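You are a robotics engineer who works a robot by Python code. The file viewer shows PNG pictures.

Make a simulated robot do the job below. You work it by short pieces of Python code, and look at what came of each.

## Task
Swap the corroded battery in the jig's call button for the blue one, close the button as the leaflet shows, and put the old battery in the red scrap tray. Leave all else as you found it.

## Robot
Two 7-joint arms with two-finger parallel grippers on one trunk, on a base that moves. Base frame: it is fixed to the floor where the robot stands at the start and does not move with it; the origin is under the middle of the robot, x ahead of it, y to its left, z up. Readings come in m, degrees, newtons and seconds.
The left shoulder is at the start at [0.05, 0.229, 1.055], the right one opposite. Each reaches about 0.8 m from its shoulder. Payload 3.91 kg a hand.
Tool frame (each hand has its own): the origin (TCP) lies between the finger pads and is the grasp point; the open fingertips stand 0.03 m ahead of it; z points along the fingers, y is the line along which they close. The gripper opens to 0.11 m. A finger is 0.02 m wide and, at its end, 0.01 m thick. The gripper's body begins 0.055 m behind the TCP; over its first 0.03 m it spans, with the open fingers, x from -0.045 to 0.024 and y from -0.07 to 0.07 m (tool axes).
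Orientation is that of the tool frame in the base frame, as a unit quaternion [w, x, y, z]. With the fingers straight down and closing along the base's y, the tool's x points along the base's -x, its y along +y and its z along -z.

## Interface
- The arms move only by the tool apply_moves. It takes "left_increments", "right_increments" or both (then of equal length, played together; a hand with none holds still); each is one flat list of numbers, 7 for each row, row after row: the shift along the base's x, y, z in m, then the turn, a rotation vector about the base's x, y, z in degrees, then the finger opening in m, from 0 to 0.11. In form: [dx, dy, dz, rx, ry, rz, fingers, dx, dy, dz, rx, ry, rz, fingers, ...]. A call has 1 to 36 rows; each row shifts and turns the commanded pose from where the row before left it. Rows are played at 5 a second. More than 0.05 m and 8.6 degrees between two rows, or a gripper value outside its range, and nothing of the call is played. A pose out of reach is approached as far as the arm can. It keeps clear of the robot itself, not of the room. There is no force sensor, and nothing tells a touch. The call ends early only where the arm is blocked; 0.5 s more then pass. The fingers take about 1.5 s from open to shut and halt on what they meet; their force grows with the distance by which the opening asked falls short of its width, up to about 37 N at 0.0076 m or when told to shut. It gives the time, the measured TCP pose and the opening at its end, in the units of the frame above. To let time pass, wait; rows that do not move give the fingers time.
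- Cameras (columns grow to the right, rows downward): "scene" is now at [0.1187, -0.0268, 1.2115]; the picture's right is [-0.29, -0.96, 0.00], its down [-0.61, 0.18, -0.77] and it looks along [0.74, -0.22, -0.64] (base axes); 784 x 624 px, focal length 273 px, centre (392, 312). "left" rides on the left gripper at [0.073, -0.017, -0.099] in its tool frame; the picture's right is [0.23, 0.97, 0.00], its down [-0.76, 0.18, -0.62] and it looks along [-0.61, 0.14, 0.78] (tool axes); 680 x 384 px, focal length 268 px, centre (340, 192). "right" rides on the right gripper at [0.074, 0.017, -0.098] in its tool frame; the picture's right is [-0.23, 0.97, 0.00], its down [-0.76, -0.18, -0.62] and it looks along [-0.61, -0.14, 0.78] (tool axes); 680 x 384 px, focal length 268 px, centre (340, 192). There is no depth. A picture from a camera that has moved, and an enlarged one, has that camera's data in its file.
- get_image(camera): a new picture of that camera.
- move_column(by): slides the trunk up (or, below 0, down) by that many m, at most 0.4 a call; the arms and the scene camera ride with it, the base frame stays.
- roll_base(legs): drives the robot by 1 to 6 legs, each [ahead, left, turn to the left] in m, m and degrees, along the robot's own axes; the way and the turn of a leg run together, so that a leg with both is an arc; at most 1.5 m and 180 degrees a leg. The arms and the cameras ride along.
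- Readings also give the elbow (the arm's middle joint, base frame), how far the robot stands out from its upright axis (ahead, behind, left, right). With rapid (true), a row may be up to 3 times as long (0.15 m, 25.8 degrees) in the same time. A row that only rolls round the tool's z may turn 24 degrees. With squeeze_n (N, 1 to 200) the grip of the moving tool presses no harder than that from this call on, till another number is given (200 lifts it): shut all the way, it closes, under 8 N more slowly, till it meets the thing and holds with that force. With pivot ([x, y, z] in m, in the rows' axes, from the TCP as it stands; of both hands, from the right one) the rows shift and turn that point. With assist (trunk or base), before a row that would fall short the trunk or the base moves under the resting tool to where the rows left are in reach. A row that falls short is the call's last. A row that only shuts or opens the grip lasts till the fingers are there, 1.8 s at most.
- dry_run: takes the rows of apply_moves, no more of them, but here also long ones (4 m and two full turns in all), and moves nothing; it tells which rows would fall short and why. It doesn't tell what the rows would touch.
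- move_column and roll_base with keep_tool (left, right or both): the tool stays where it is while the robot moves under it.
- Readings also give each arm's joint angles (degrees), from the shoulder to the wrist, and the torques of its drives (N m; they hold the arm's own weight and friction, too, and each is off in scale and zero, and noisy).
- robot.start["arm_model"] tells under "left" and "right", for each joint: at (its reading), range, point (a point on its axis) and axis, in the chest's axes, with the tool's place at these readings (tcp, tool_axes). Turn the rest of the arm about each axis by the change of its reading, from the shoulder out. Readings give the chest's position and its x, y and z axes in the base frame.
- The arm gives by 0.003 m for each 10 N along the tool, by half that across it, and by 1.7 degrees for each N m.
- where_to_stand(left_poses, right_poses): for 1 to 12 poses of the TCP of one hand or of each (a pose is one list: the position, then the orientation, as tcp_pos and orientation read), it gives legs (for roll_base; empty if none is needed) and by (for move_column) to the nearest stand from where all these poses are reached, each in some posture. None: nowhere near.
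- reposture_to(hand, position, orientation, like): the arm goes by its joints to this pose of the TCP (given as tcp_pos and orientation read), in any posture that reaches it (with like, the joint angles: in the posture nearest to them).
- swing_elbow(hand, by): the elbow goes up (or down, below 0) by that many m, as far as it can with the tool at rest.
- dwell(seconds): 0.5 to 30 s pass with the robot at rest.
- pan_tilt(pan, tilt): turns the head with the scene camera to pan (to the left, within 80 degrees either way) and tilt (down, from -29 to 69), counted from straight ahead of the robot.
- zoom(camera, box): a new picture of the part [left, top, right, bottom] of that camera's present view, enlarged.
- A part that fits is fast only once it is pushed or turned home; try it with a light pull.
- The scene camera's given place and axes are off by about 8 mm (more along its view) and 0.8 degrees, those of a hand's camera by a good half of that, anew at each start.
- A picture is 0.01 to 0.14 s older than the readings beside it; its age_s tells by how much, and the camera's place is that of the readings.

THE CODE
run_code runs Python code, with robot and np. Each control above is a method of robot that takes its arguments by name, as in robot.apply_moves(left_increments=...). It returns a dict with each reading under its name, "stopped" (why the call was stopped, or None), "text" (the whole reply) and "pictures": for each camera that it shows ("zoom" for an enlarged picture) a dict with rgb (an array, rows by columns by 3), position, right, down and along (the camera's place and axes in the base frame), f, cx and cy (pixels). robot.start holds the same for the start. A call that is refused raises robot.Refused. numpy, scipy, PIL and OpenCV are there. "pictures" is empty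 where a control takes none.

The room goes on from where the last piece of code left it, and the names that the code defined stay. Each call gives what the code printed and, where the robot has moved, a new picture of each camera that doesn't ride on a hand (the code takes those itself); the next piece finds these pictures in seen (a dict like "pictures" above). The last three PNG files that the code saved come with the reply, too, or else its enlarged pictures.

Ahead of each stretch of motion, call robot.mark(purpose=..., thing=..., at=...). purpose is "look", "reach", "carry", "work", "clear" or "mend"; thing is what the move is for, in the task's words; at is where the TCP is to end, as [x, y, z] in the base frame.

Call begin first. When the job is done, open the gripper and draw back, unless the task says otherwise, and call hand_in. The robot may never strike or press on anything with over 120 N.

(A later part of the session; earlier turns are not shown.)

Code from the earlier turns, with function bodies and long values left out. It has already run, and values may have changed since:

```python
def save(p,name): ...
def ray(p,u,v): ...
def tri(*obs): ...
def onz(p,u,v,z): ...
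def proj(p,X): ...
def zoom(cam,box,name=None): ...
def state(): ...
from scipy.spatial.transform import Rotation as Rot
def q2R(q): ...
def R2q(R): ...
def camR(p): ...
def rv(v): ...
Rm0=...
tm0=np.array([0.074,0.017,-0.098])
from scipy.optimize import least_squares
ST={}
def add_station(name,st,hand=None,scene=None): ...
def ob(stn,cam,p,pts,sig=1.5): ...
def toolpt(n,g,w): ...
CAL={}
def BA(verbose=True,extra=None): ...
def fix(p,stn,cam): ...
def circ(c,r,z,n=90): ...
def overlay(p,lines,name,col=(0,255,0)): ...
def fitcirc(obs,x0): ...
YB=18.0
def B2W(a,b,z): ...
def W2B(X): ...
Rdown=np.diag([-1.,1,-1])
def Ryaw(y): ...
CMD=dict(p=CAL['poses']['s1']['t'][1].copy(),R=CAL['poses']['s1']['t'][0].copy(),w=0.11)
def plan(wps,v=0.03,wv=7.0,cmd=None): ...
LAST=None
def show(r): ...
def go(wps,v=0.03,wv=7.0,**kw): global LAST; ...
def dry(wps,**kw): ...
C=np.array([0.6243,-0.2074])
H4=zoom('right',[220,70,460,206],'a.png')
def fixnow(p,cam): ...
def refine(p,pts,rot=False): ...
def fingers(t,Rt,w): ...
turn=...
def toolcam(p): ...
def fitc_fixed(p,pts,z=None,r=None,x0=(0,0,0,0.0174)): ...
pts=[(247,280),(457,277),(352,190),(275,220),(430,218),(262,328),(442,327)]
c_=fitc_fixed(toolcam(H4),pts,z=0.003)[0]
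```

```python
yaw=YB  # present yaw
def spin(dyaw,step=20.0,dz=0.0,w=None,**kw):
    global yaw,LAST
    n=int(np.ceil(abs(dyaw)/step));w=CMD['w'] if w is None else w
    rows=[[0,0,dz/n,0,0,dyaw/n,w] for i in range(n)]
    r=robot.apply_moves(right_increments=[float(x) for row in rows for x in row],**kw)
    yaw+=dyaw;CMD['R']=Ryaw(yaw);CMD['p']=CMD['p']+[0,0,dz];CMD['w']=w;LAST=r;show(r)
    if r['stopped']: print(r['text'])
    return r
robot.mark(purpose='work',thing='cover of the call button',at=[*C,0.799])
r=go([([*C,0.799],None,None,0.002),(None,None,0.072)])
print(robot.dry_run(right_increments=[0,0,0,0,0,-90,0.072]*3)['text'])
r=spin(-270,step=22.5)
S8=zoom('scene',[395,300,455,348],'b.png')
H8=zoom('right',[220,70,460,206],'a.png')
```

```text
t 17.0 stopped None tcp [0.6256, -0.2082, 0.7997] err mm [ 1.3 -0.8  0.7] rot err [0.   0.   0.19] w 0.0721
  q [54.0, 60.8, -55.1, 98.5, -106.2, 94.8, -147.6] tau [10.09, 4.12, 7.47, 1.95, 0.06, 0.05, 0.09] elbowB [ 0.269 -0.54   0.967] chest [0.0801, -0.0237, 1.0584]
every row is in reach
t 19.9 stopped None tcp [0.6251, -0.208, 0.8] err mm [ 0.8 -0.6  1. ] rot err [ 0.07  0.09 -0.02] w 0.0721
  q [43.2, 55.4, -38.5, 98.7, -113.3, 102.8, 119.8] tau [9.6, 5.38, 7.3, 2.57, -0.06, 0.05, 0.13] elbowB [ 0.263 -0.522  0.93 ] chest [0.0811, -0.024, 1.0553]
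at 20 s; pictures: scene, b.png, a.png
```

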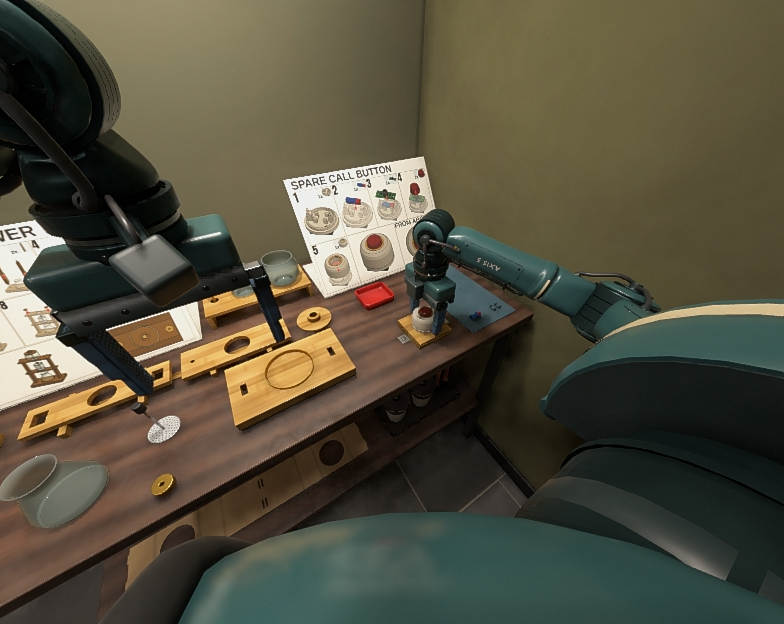

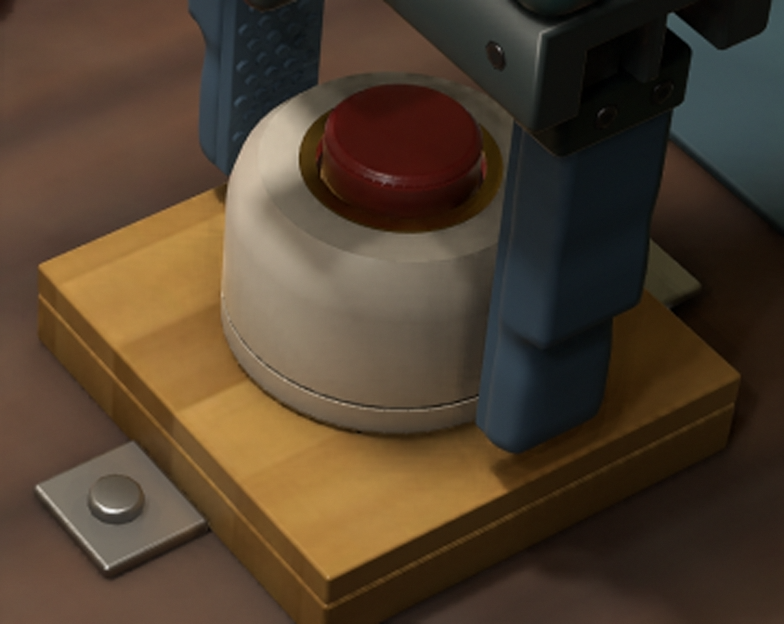

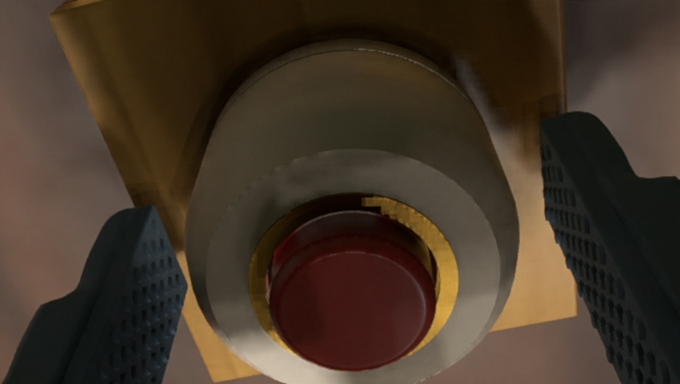

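```python
st8=LAST;H8w=zoom('right',[215,50,465,220]);save(H8w,'c.png')
r=go([(None,None,0.0)])
r=spin(180,step=12,dz=0.0025)
S9=zoom('scene',[395,300,455,348],'b.png')
H9=zoom('right',[220,70,460,206],'a.png')
```

```text
t 20.9 stopped None tcp [0.6253, -0.2083, 0.8001] err mm [ 1.  -0.9  1.1] rot err [ 0.03 -0.16 -0.18] w 0.0583
  q [43.1, 55.4, -38.5, 98.7, -113.4, 102.8, 120.0] tau [9.91, 5.52, 6.91, 2.5, 0.06, 0.05, 0.04] elbowB [ 0.263 -0.525  0.932] chest [0.0811, -0.024, 1.0552]
t 24.5 stopped None tcp [0.6241, -0.2087, 0.8012] err mm [-0.2 -1.3 -0.3] rot err [0.23 0.12 0.14] w 0.0583
  q [53.7, 60.7, -53.8, 98.7, -105.9, 95.7, -57.6] tau [10.25, 6.14, 8.18, 1.82, -0.18, 0.36, 0.0] elbowB [ 0.268 -0.537  0.968] chest [0.0812, -0.0239, 1.0552]
at 24 s; pictures: scene, c.png, b.png, a.png
```

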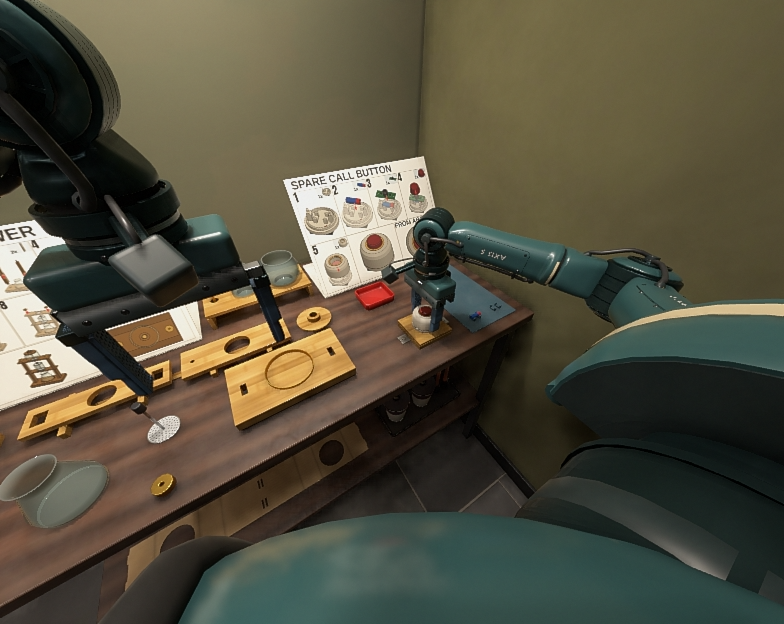

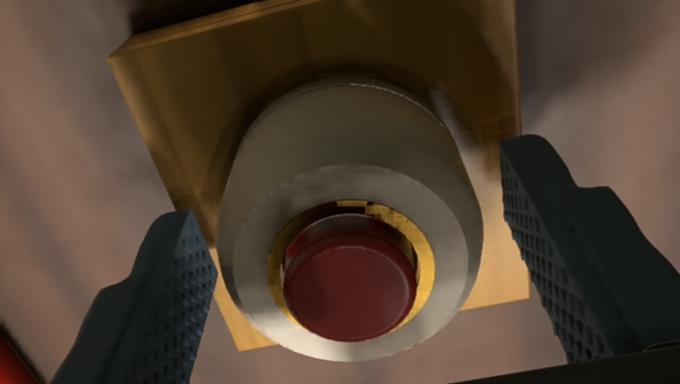

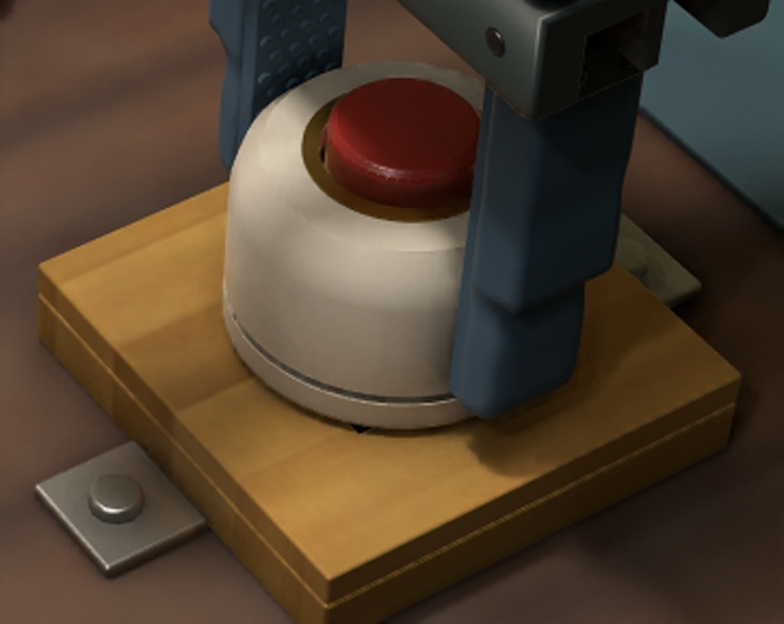

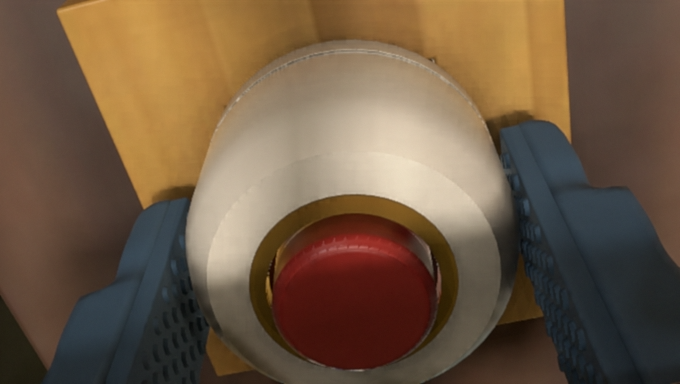

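```python
r=spin(105,step=12,dz=0.0012)
S10=zoom('scene',[395,300,455,348],'b.png')
H10=zoom('right',[220,70,460,206],'a.png')
```

```text
t 26.6 stopped None tcp [0.6245, -0.2077, 0.8032] err mm [ 0.2 -0.3  0.5] rot err [0.   0.   0.24] w 0.0583
  q [58.1, 62.1, -59.9, 98.9, -103.9, 93.4, -161.7] tau [10.31, 4.27, 7.79, 1.87, -0.07, -0.18, -0.02] elbowB [ 0.272 -0.537  0.981] chest [0.0811, -0.024, 1.0553]
at 27 s; pictures: scene, b.png, a.png
```

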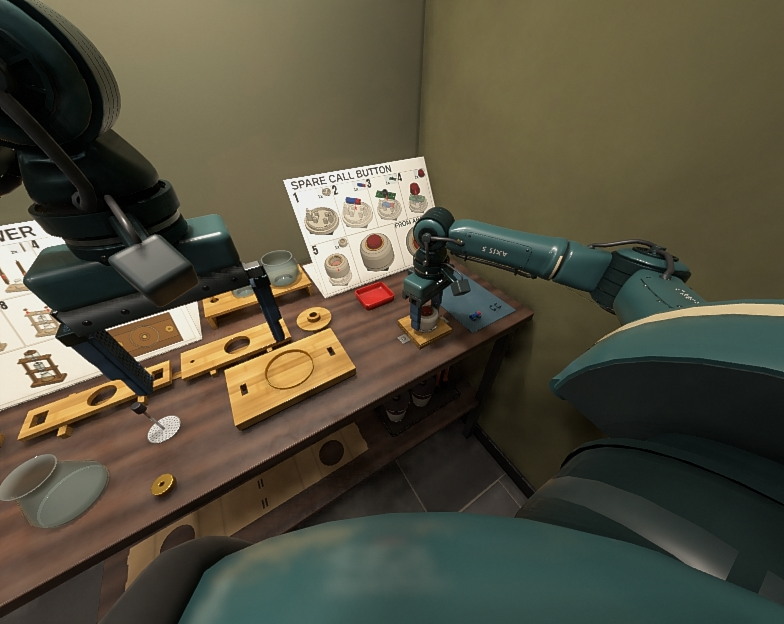

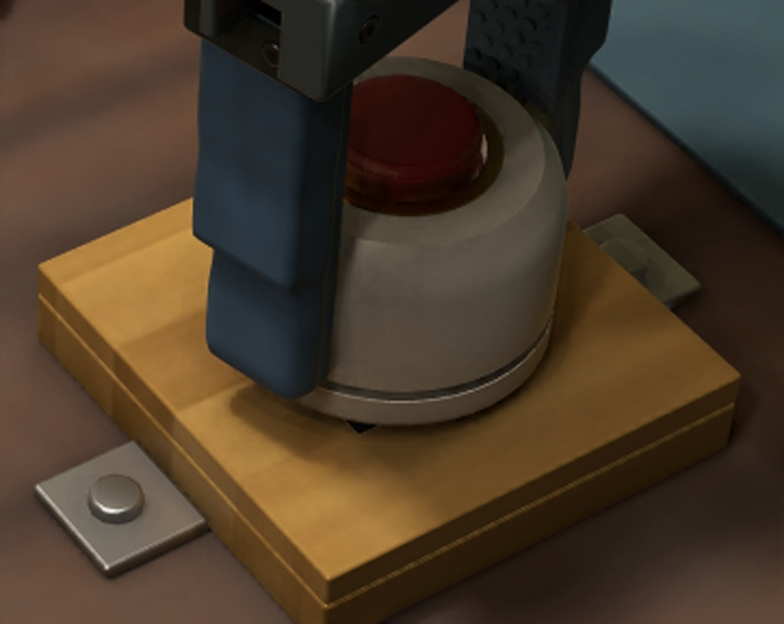

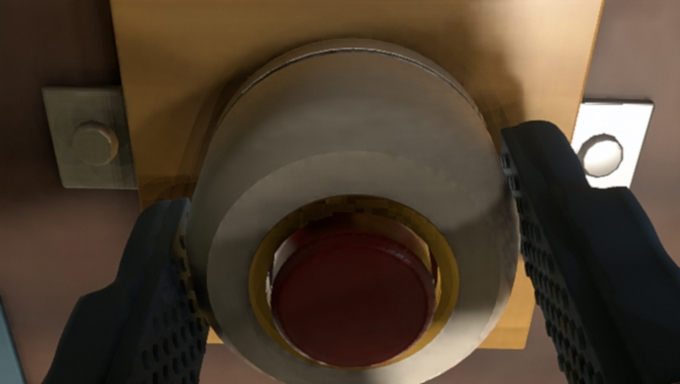

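```python
r=go([([*C,0.8008],None,None,0.002),(None,None,0.072)])
r=spin(-320,step=23)
r=go([(None,None,0.0)])
r=spin(215,step=12,dz=0.003)
print(yaw)
S11=zoom('scene',[395,300,455,348],'b.png')
H11=zoom('right',[220,70,460,206],'a.png')
```

```text
t 27.3 stopped None tcp [0.6247, -0.2078, 0.8021] err mm [ 0.4 -0.4  1.3] rot err [-0.08 -0.14  0.24] w 0.0722
  q [58.0, 62.1, -59.9, 98.9, -104.1, 93.2, -161.8] tau [9.61, 3.58, 7.34, 1.59, 0.03, 0.04, 0.04] elbowB [ 0.272 -0.537  0.981] chest [0.0811, -0.024, 1.0553]
t 30.6 stopped None tcp [0.6248, -0.2081, 0.8017] err mm [ 0.5 -0.7  0.9] rot err [ 0.23 -0.12  0.17] w 0.0722
  q [41.7, 54.3, -35.7, 98.8, -114.4, 104.3, 154.1] tau [9.85, 5.96, 6.95, 2.77, -0.06, 0.0, 0.09] elbowB [ 0.262 -0.52   0.925] chest [0.0811, -0.024, 1.0552]
t 31.6 stopped None tcp [0.6249, -0.2082, 0.8017] err mm [ 0.6 -0.8  0.9] rot err [ 0.16 -0.02  0.01] w 0.0581
  q [41.7, 54.4, -35.7, 98.8, -114.4, 104.3, 154.2] tau [10.19, 5.22, 6.91, 2.57, -0.03, 0.05, 0.14] elbowB [ 0.262 -0.52   0.925] chest [0.0811, -0.024, 1.0552]
t 35.7 stopped None tcp [0.6247, -0.2084, 0.8036] err mm [ 0.4 -1.  -0.2] rot err [0.16 0.03 0.39] w 0.0578
  q [54.3, 61.0, -54.4, 98.9, -105.7, 95.7, -57.6] tau [10.6, 6.18, 8.19, 1.42, -0.15, 0.39, 0.0] elbowB [ 0.267 -0.539  0.969] chest [0.0813, -0.0238, 1.0552]
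-72.0
at 36 s; pictures: scene, b.png, a.png
```

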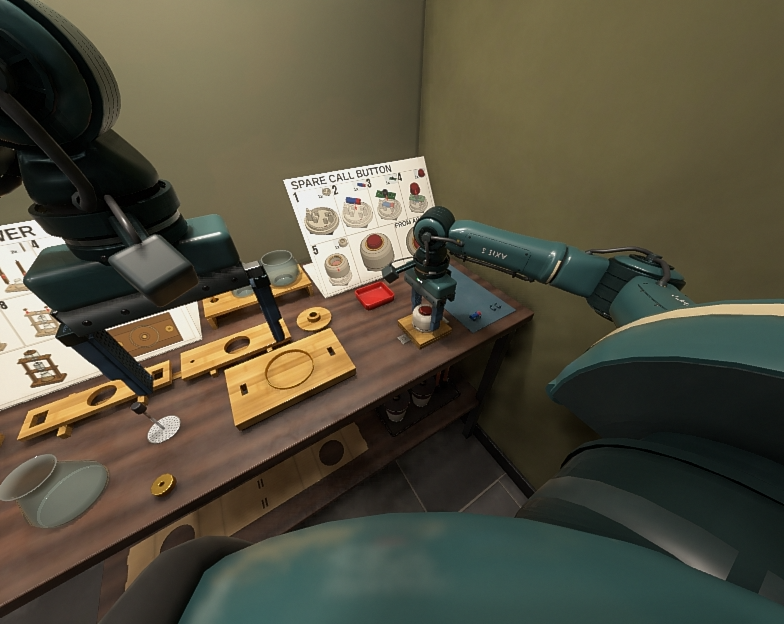

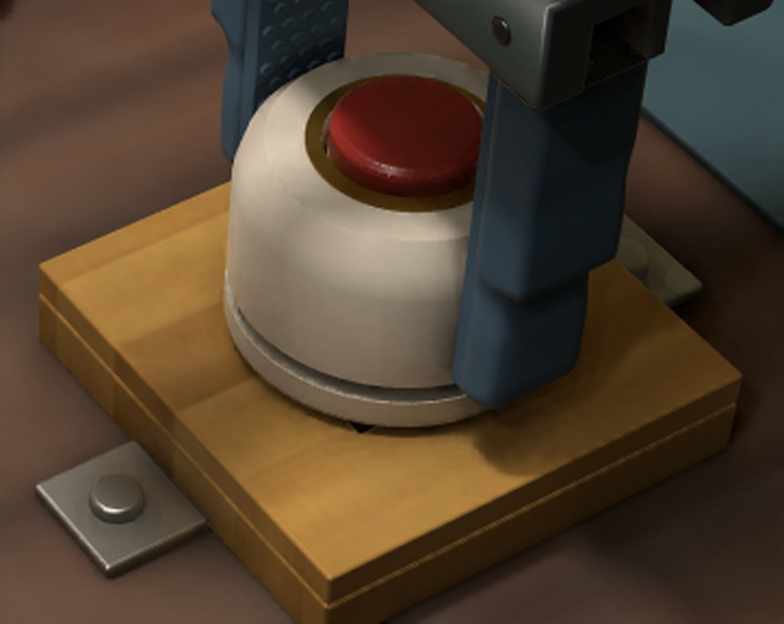

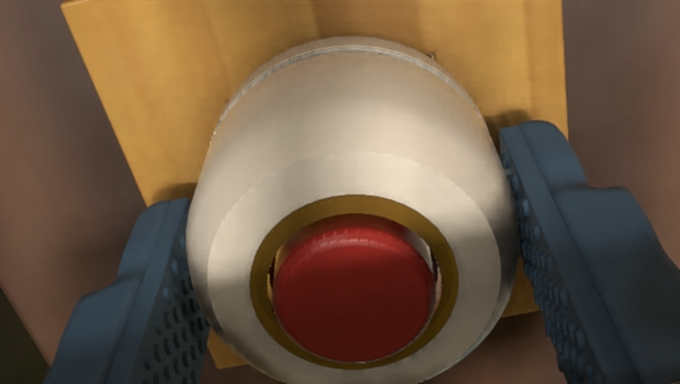

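```python
r=spin(110,step=12,dz=0.001)
S12=zoom('scene',[395,300,455,348],'b.png')
H12=zoom('right',[220,70,460,206],'a.png')
```

```text
t 38.0 stopped None tcp [0.6252, -0.2074, 0.8038] err mm [ 0.9  0.  -1. ] rot err [-0.18  0.18 -0.08] w 0.0578
  q [59.0, 62.0, -60.5, 98.7, -103.5, 93.9, -166.5] tau [11.25, 4.2, 8.1, 1.9, 0.12, 0.09, 0.03] elbowB [ 0.27  -0.54   0.983] chest [0.0812, -0.0241, 1.0552]
at 38 s; pictures: scene, b.png, a.png
```

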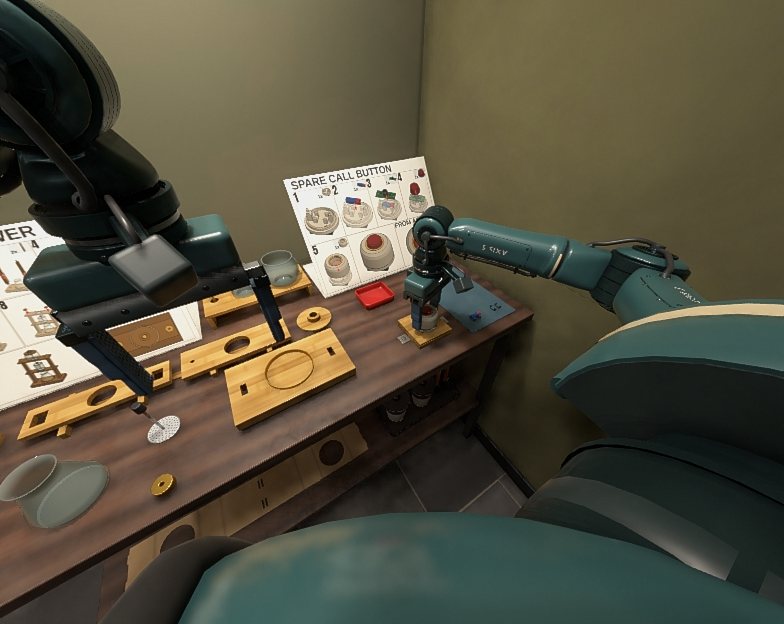

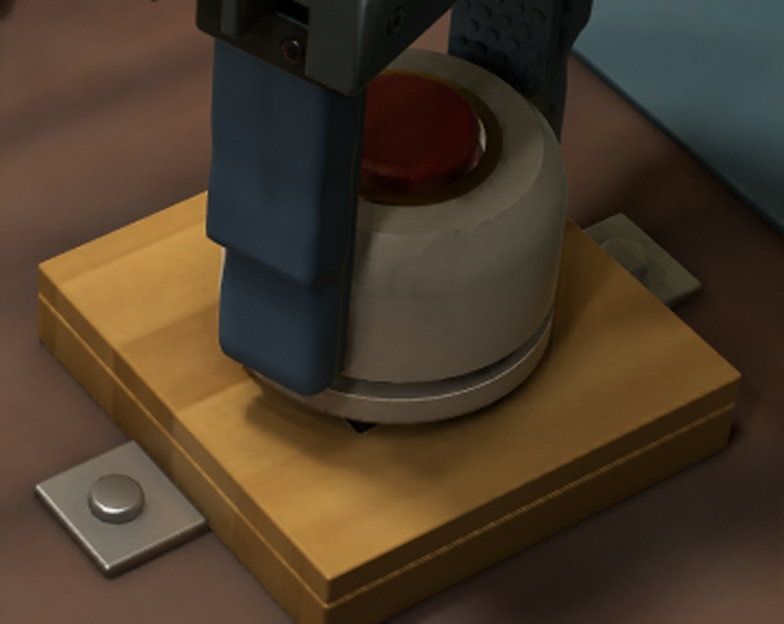

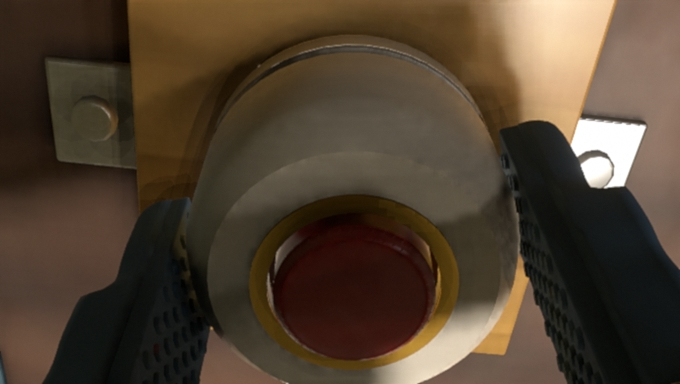

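```python
r=go([([*C,0.8028],None,None,0.002),(None,None,0.072)])
r=spin(-260,step=23)
r=go([(None,None,0.0)])
r=spin(150,step=12,dz=0.003)
print(yaw)
S13=zoom('scene',[395,300,455,348],'b.png')
H13=zoom('right',[220,70,460,206],'a.png')
```

```text
t 38.6 stopped None tcp [0.6246, -0.208, 0.8034] err mm [ 0.3 -0.6  0.6] rot err [-0.18  0.18 -0.08] w 0.0722
  q [58.9, 62.0, -60.5, 98.6, -103.6, 93.7, -166.5] tau [9.9, 3.49, 7.4, 1.48, 0.03, 0.03, 0.09] elbowB [ 0.27  -0.54   0.983] chest [0.0811, -0.024, 1.0553]
t 41.6 stopped None tcp [0.6254, -0.208, 0.8026] err mm [ 1.1 -0.6 -0.2] rot err [0.25 0.02 0.06] w 0.0722
  q [46.4, 57.3, -42.8, 98.7, -110.6, 101.0, 90.8] tau [10.37, 5.46, 7.14, 2.52, 0.09, 0.09, 0.14] elbowB [ 0.27  -0.528  0.942] chest [0.0811, -0.024, 1.0552]
t 42.6 stopped None tcp [0.6254, -0.208, 0.8027] err mm [ 1.1 -0.6 -0.1] rot err [ 0.26  0.02 -0.09] w 0.058
  q [46.4, 57.3, -42.8, 98.7, -110.6, 101.0, 90.9] tau [10.08, 4.97, 7.19, 2.05, 0.06, 0.08, 0.04] elbowB [ 0.27  -0.528  0.942] chest [0.0811, -0.024, 1.0552]
t 45.6 stopped None tcp [0.6243, -0.2085, 0.8064] err mm [ 0.  -1.1  0.6] rot err [-0.2  -0.28  0.07] w 0.0576
  q [54.7, 60.9, -54.5, 99.2, -105.8, 96.2, -57.0] tau [9.98, 4.56, 7.39, 1.96, 0.05, 0.0, 0.12] elbowB [ 0.269 -0.539  0.969] chest [0.0811, -0.024, 1.0552]
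-72.0
at 46 s; pictures: scene, b.png, a.png
```

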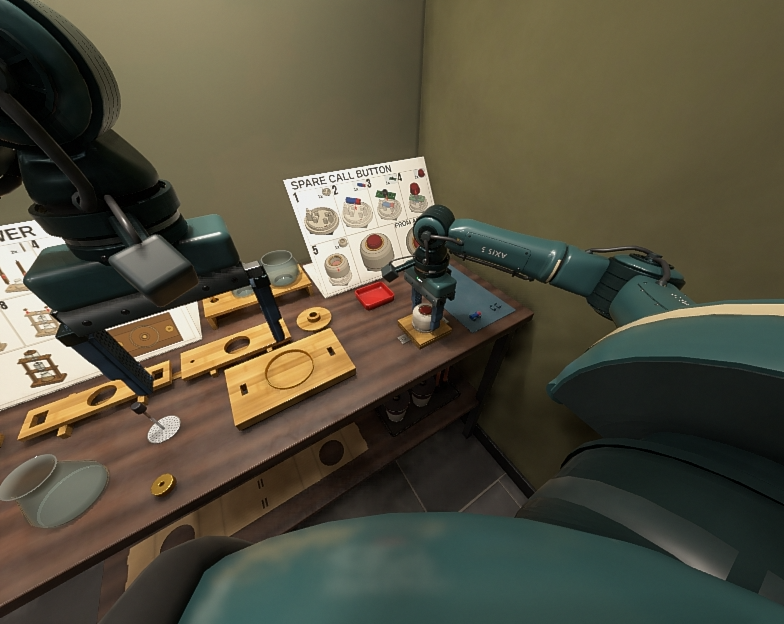

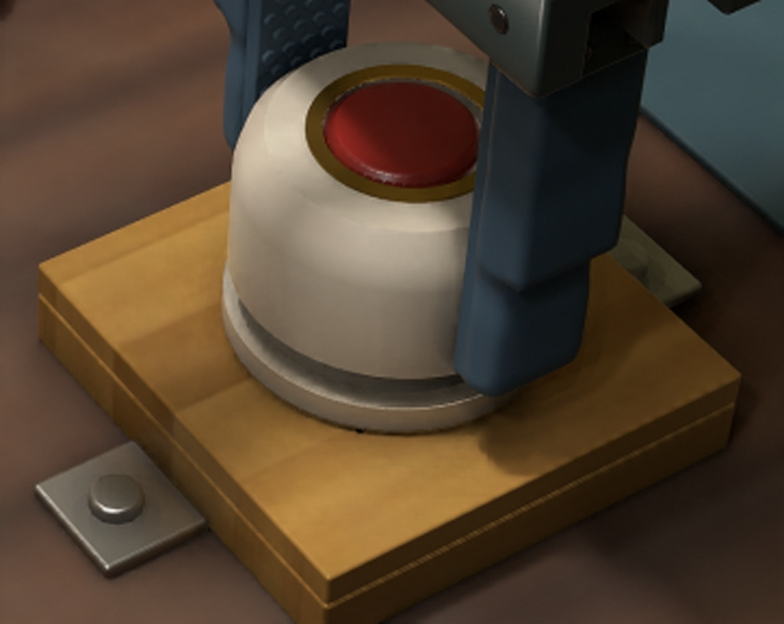

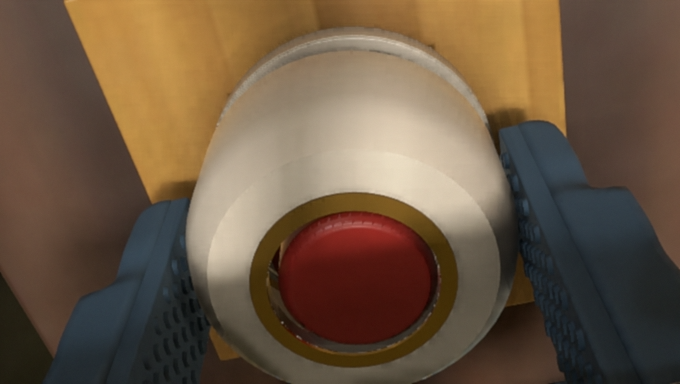

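```python
PC=B2W(0.605,-0.58,0.7765)
robot.mark(purpose='carry',thing='cover of the call button',at=list(PC))
r=go([([*C,0.818],None,None,0.004),([*C,0.856],None,None,0.013)])
S14=zoom('scene',[395,290,465,346],'b.png')
H14=zoom('right',[230,0,470,136],'a.png')
```

```text
t 47.5 stopped None tcp [0.6248, -0.2085, 0.8557] err mm [ 0.5 -1.1 -0.3] rot err [-0.16 -0.03 -0.18] w 0.0576
  q [59.9, 60.9, -52.2, 100.1, -102.6, 103.0, -56.0] tau [10.68, 3.65, 7.4, 1.29, 0.08, 0.09, 0.02] elbowB [ 0.276 -0.539  0.985] chest [0.0811, -0.024, 1.0552]
at 47 s; pictures: scene, b.png, a.png
```

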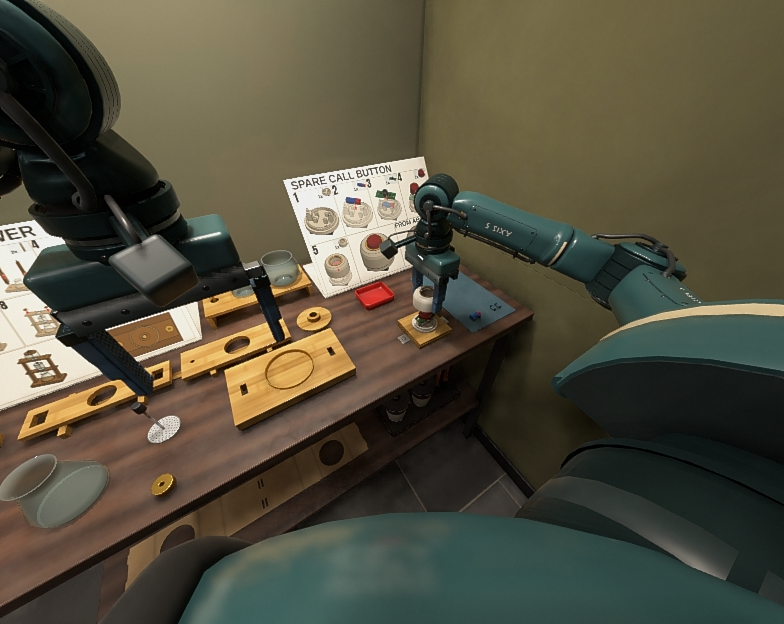

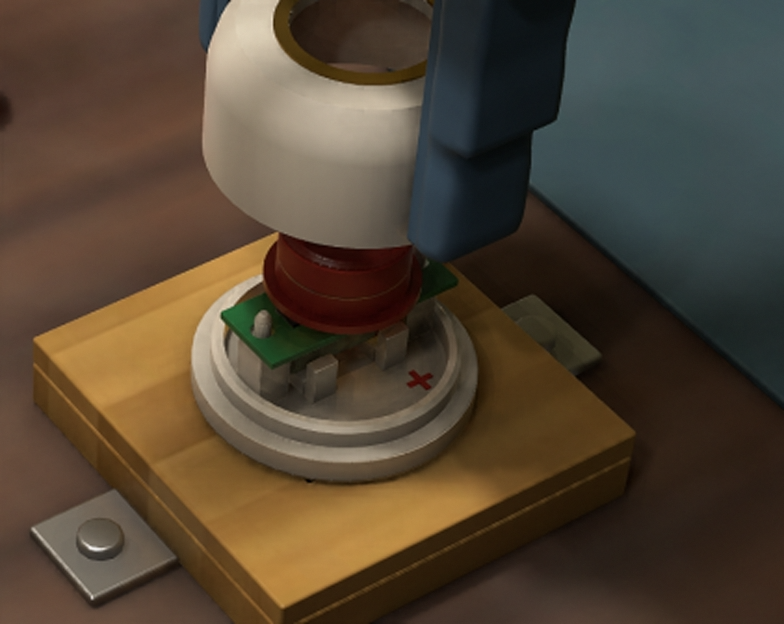

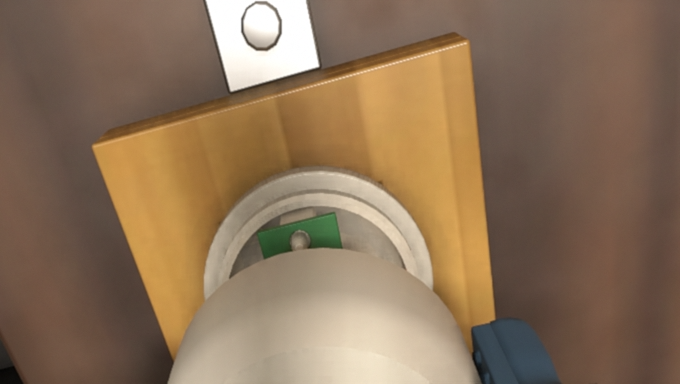

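```python
PC=B2W(0.605,-0.58,0.7762)
mid=B2W(0.595,-0.555,0.83)
r=go([(B2W(0.55,-0.45,0.858),None,None),(mid,None,None),([PC[0],PC[1],0.795],None,None,0.022),([PC[0],PC[1],0.780],None,None,0.008),(PC,None,None,0.002)],v=0.035)
st15=LAST
S15=zoom('scene',[425,265,505,329],'b.png')
H15=zoom('right',[220,50,460,186],'a.png')
S15j=zoom('scene',[395,297,455,345],'c.png')
```

```text
t 50.4 stopped None tcp [0.7551, -0.3664, 0.7747] err mm [ 0.5 -1.7 -1.5] rot err [-0.25  0.04 -0.18] w 0.0576
  q [64.4, 52.4, -55.4, 45.9, -110.7, 88.9, -100.0] tau [12.08, 3.99, 5.15, 2.14, 0.05, -0.02, 0.07] elbowB [ 0.311 -0.51   0.98 ] chest [0.0811, -0.024, 1.0552]
at 50 s; pictures: scene, b.png, a.png, c.png
```

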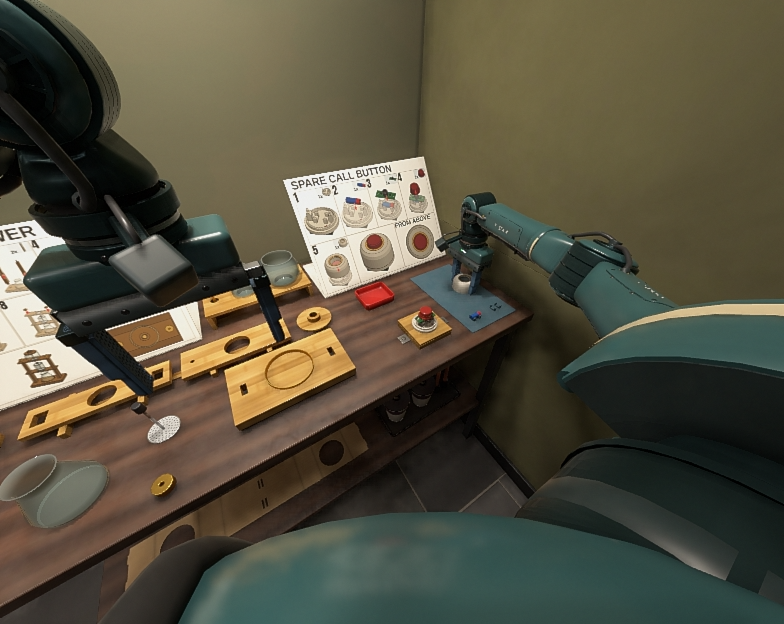

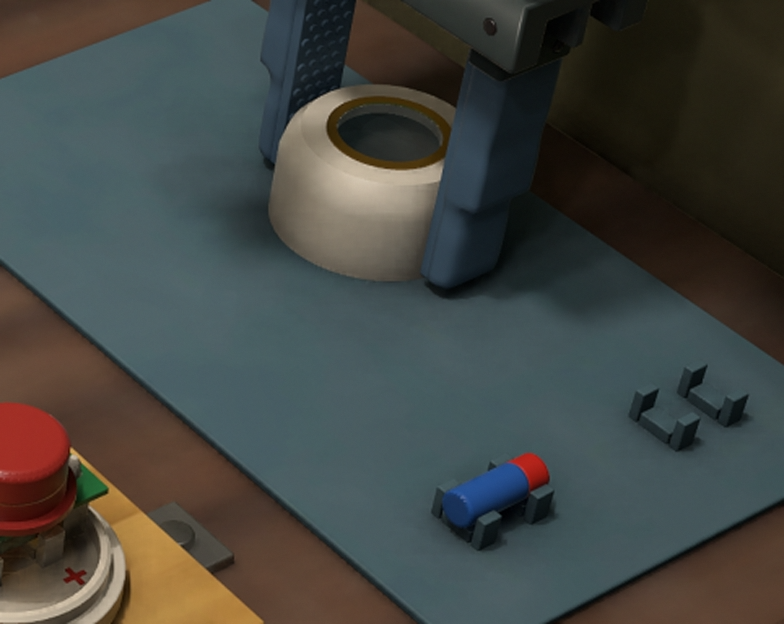

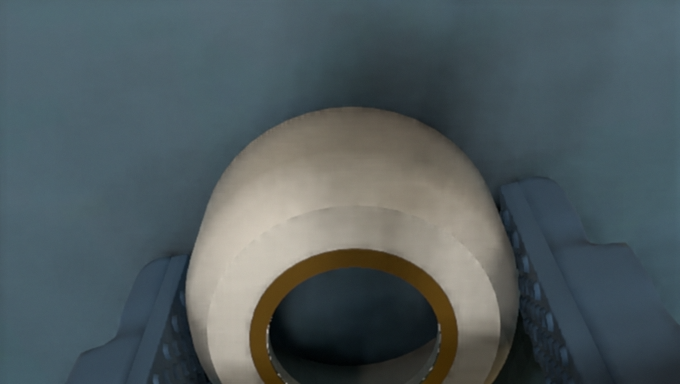

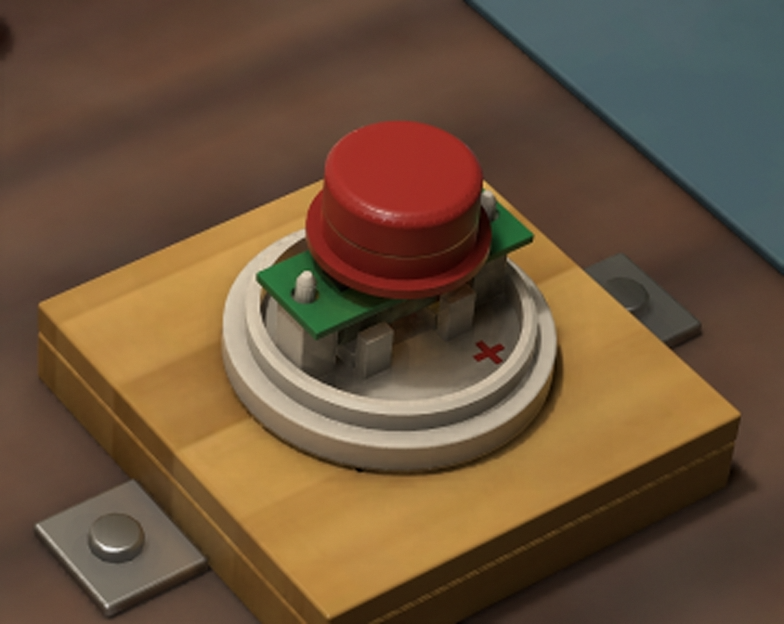

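```python
robot.mark(purpose='clear',thing='cover of the call button',at=[PC[0],PC[1],0.82])
r=go([(None,None,0.074),([PC[0],PC[1],0.82],None,None,0.022)])
robot.mark(purpose='reach',thing='red cap',at=[*C,0.822])
r=go([(B2W(0.57,-0.50,0.848),None,0.06),([*C,0.843],None,0.046)],v=0.035)
st16=LAST
H16=zoom('right',[250,30,440,170],'a.png')
S16=zoom('scene',[395,297,455,345],'b.png')
```

```text
t 51.9 stopped None tcp [0.7553, -0.3658, 0.821] err mm [ 0.7 -1.1  1. ] rot err [-0.16 -0.03 -0.27] w 0.074
  q [68.6, 54.1, -55.3, 48.7, -110.8, 94.2, -98.8] tau [12.82, 3.3, 5.23, 1.98, 0.0, 0.09, 0.03] elbowB [ 0.311 -0.513  0.996] chest [0.0811, -0.024, 1.0552]
t 53.7 stopped None tcp [0.6226, -0.208, 0.8436] err mm [-1.7 -0.6  0.6] rot err [ 0.12 -0.23 -0.02] w 0.0457
  q [58.7, 61.5, -53.3, 100.3, -102.9, 100.6, -56.2] tau [9.94, 4.42, 7.77, 1.32, 0.11, -0.04, -0.01] elbowB [ 0.27  -0.54   0.982] chest [0.081, -0.0239, 1.0553]
at 54 s; pictures: scene, a.png, b.png
```

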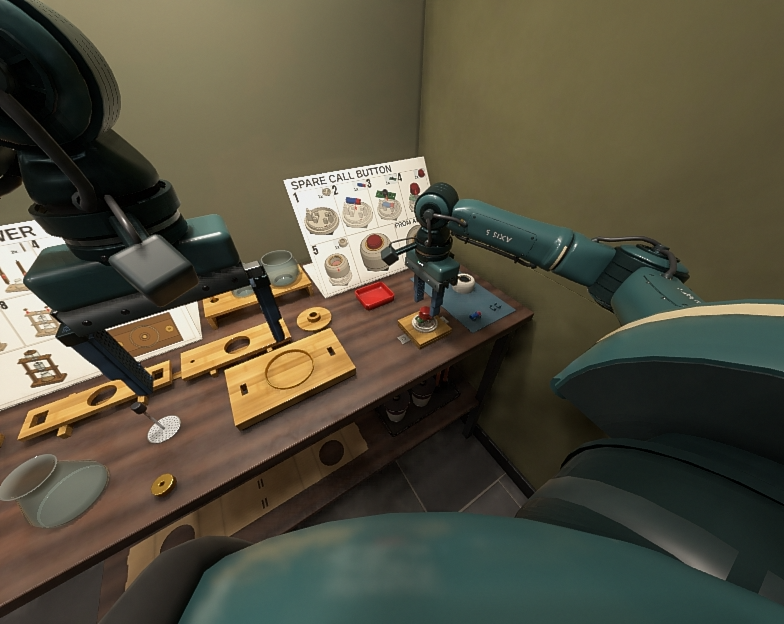

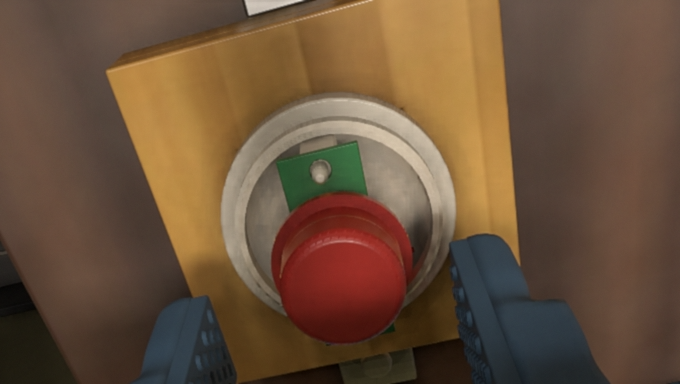

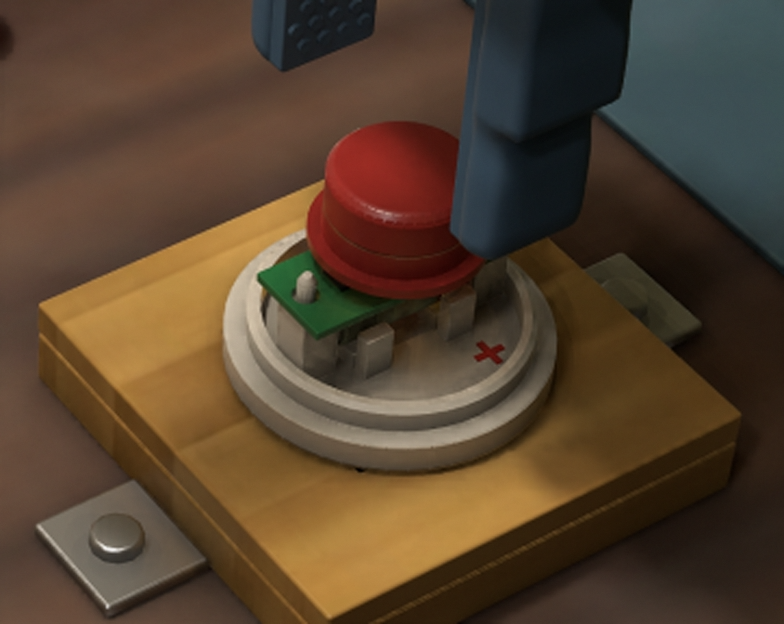

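```python
H16a=zoom('right',[245,10,425,90],'a.png')
H16b=zoom('right',[265,110,445,200],'b.png')
H16c=zoom('right',[285,60,400,125],'c.png')
```

```text
at 54 s; pictures: a.png, b.png, c.png
```

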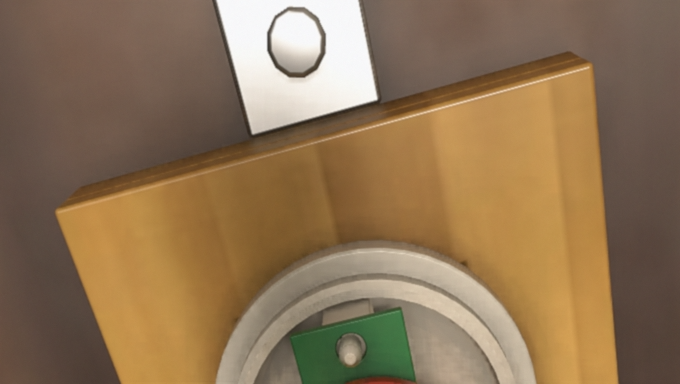

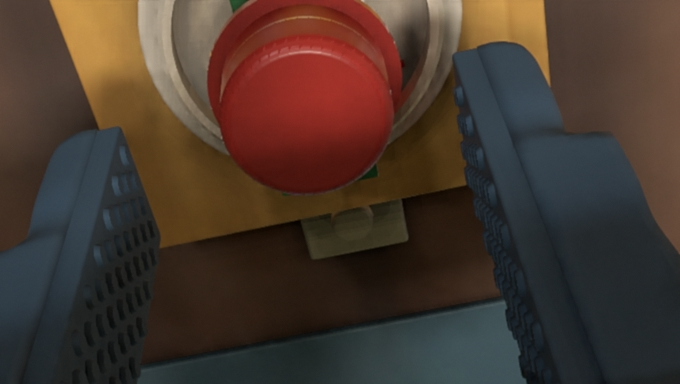

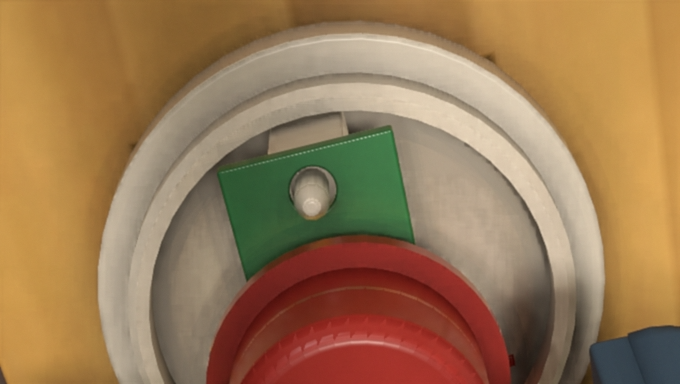

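```python
add_station('s16',st16,H16a,S16)
ob('s16','h',H16a,dict(jFL=(56,210),jBL=(593,64),sL=(297,42)))
ob('s16','h',H16b,dict(tRf=(311,260),tRb=(409,240)))
ob('s16','h',H16b,{'T_Rn':(121,127),'T_Ln':(453,54),'T_Rf':(161,240)},3)
ob('s16','s',S16,dict(jFR=(741,415),jBL=(38,305),sL=(117,535),tLf=(110,612),tLb=(35,528),tRf=(702,326)))
ob('s16','s',S16,{'T_Ln':(281,72),'T_Lf':(375,35)},3)
ob('s16','h',H16c,dict(bFL=(219,173),bBL=(391,126),pinL=(312,207)),2)
ob('s16','s',S16,dict(bFL=(319,332),bBL=(257,276),pinL=(306,273)),2)
add_station('s8',st8,H8w,S8)
ob('s8','h',H8w,dict(jBR=(108,58),jBL=(238,351),jFL=(529,297)),2)
ob('s8','s',S8,dict(jFL=(329,581),jFR=(741,376),jBL=(38,266),sL=(117,495),tLf=(109,572),tLb=(35,489),tRf=(702,287)))
BA()
for s in ST: print(s,CAL['poses'][s]['t'][1].round(4),np.degrees(Rot.from_matrix(CAL['poses'][s]['t'][0]@Rdown.T).as_rotvec()).round(2))
fH=fix(H16,'s16','h');fHb=fix(H16b,'s16','h');fHc=fix(H16c,'s16','h');fS=fix(S16,'s16','s')
fl=fitcirc([(fHc,[(355,239),(250,277),(465,277),(207,370),(511,370)]),(fS,[(308,225),(400,291),(340,274),(455,279)])],[*C,0.788,0.016]);print('flange top',fl)
lip=fitcirc([(fHc,[(350,111),(150,310),(553,300),(200,178),(500,172)]),(fS,[(390,398),(262,320),(522,325),(300,375),(480,376)])],[*C,0.768,0.023]);print('lip inner',lip)
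rim=fitcirc([(fHc,[(350,35),(99,285),(604,275),(170,112),(530,106)]),(fS,[(390,449),(224,335),(557,345),(280,416),(500,418)])],[*C,0.764,0.029]);print('rim',rim)
ct=fitcirc([(fHb,[(306,193),(221,120),(393,110),(305,40),(245,170),(370,168)]),(fS,[(325,175),(403,121),(403,222),(350,137)])],[*C,0.802,0.0135]);print('captop',ct)
ls=[circ(x[0][:2],x[0][3],x[0][2]) for x in (fl,lip,rim,ct)]
overlay(fH,ls,'a.png');overlay(fS,ls,'b.png')
```

```text
cost 21.126508367905142
hand [-4.5886 -3.6161 -3.5511] [0.136  0.1854 0.1087] sd [0.5026 0.2075 0.8862] [0.1281 0.0893 0.0775]
scene [-4.4334  1.4621  3.9578] [0.139  0.0745 0.669 ] sd [1.2854 1.4178 2.5878]
g [ 0.0233 -0.0641  0.0459  0.0252  0.0098  0.03    0.0009]
bBL [ 0.6252 -0.1828  0.7836] [0.4391 0.462  0.9487]
bFL [ 0.6086 -0.1885  0.7843] [0.4134 0.4548 0.9153]
jBL [ 0.6527 -0.1512  0.7586] [0.4657 0.4829 0.8217]
jBR [ 0.6806 -0.236   0.7586] [0.6081 0.4914 0.8305]
jFL [ 0.5677 -0.1789  0.7586] [0.4027 0.4102 0.8085]
jFR [ 0.5955 -0.2637  0.7586] [0.4358 0.4735 0.8234]
mBL [ 0.834  -0.2352  0.7405] [3.3122 1.2763 2.7967]
mFL [ 0.586  -0.315   0.7424] [0.5402 0.6724 1.0091]
mFR [ 0.6323 -0.4566  0.7424] [0.8854 1.2688 1.0288]
pinL [ 0.6179 -0.1893  0.7895] [0.4234 0.4606 0.9224]
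sL [ 0.6063 -0.1534  0.7455] [0.4105 0.4681 0.8676]
sR [ 0.6417 -0.2619  0.7455] [0.7672 0.5891 0.8897]
tLb [ 0.6142 -0.1407  0.7422] [0.5661 0.5062 0.9547]
tLf [ 0.5924 -0.1482  0.7422] [0.5147 0.484  0.9384]
tRb [ 0.6562 -0.2673  0.7422] [0.5394 0.5423 0.947 ]
tRf [ 0.6336 -0.2743  0.7423] [0.4886 0.5316 0.9347]
s0 [ 0.3353 -0.296   0.9096] [ 0.01 -0.03 -0.01]
s1 [ 0.494  -0.1954  0.9103] [-0.04 -0.02 18.68]
s2 [ 0.6239 -0.2073  0.8529] [ -0.02   0.25 -72.23]
s16 [ 0.6226 -0.2078  0.8437] [  0.16  -0.15 -72.1 ]
s8 [ 0.6238 -0.208   0.8001] [  0.11   0.02 108.01]
flange top (array([ 0.6241, -0.2075,  0.7904,  0.0158]), np.float64(0.4933366310420628))
lip inner (array([ 0.6239, -0.2074,  0.7716,  0.0228]), np.float64(0.9640336236321871))
rim (array([ 0.624 , -0.2077,  0.7662,  0.0292]), np.float64(1.0047958791865006))
captop (array([ 0.6244, -0.208 ,  0.803 ,  0.0131]), np.float64(0.5833354568152306))
at 54 s; pictures: a.png, b.png
```

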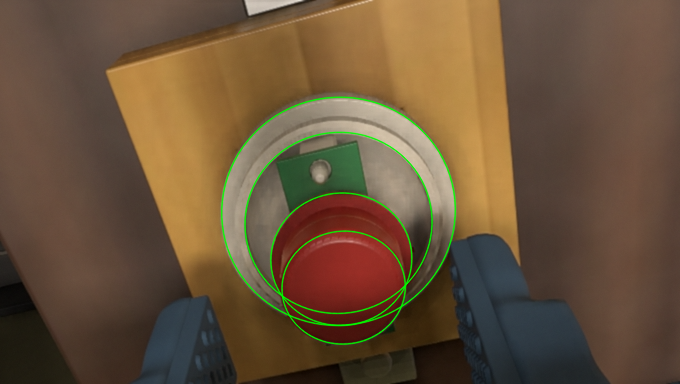

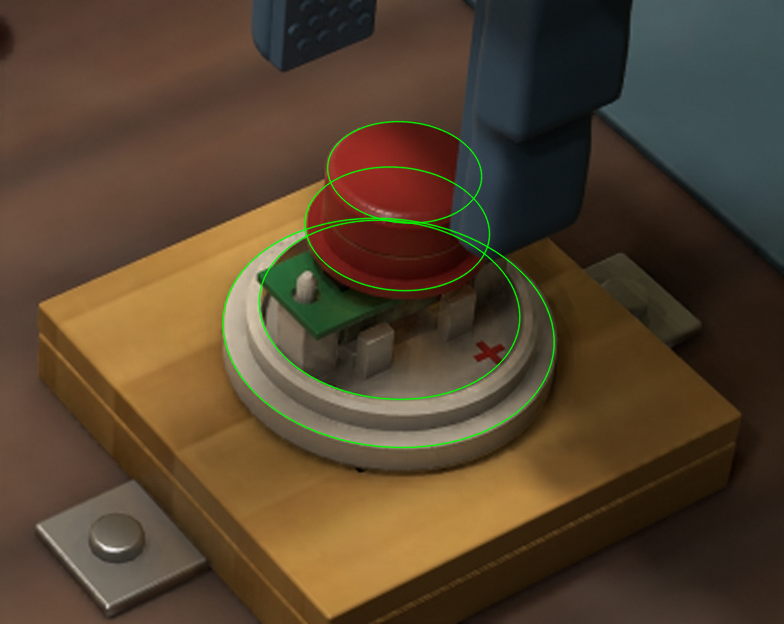

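```python
def est(r=None):
    r=r or LAST
    p=robot.get_image(camera='right')['pictures']['right'];Rt=camR(p)@Rm0.T
    t=(np.array(p['position'])-Rt@tm0+np.array(r['right_tcp_pos']))/2
    print('est',t.round(4),'B',W2B(t).round(4),'rot',np.degrees(Rot.from_matrix(Rt@CMD['R'].T).as_rotvec()).round(2));return t,Rt
C=np.array([0.6242,-0.2077])
robot.mark(purpose='reach',thing='red cap',at=[*C,0.823])
r=go([([C[0]+0.0007,C[1]+0.0003,0.8228],None,0.038,0.007)])
est()
H17=zoom('right',[270,80,430,170],'a.png')
S17=zoom('scene',[395,297,455,345],'b.png')
T=toolcam(H17);overlay(T,[circ([0,0],0.0133,0.8228-0.803),circ([0,0],0.0158,0.8228-0.7904)],'c.png')
```

```text
t 54.6 stopped None tcp [0.624, -0.2087, 0.8236] err mm [-0.9 -1.3  0.8] rot err [ 0.07  0.09 -0.02] w 0.038
  q [56.7, 61.3, -54.2, 99.4, -104.2, 98.0, -56.8] tau [10.18, 3.83, 7.45, 1.76, -0.01, -0.02, 0.06] elbowB [ 0.264 -0.538  0.977] chest [0.0811, -0.024, 1.0552]
est [ 0.6243 -0.2084  0.8241] B [ 0.5294 -0.3911  0.8241] rot [-0.03 -0.06 -0.25]
at 55 s; pictures: scene, a.png, b.png, c.png
```

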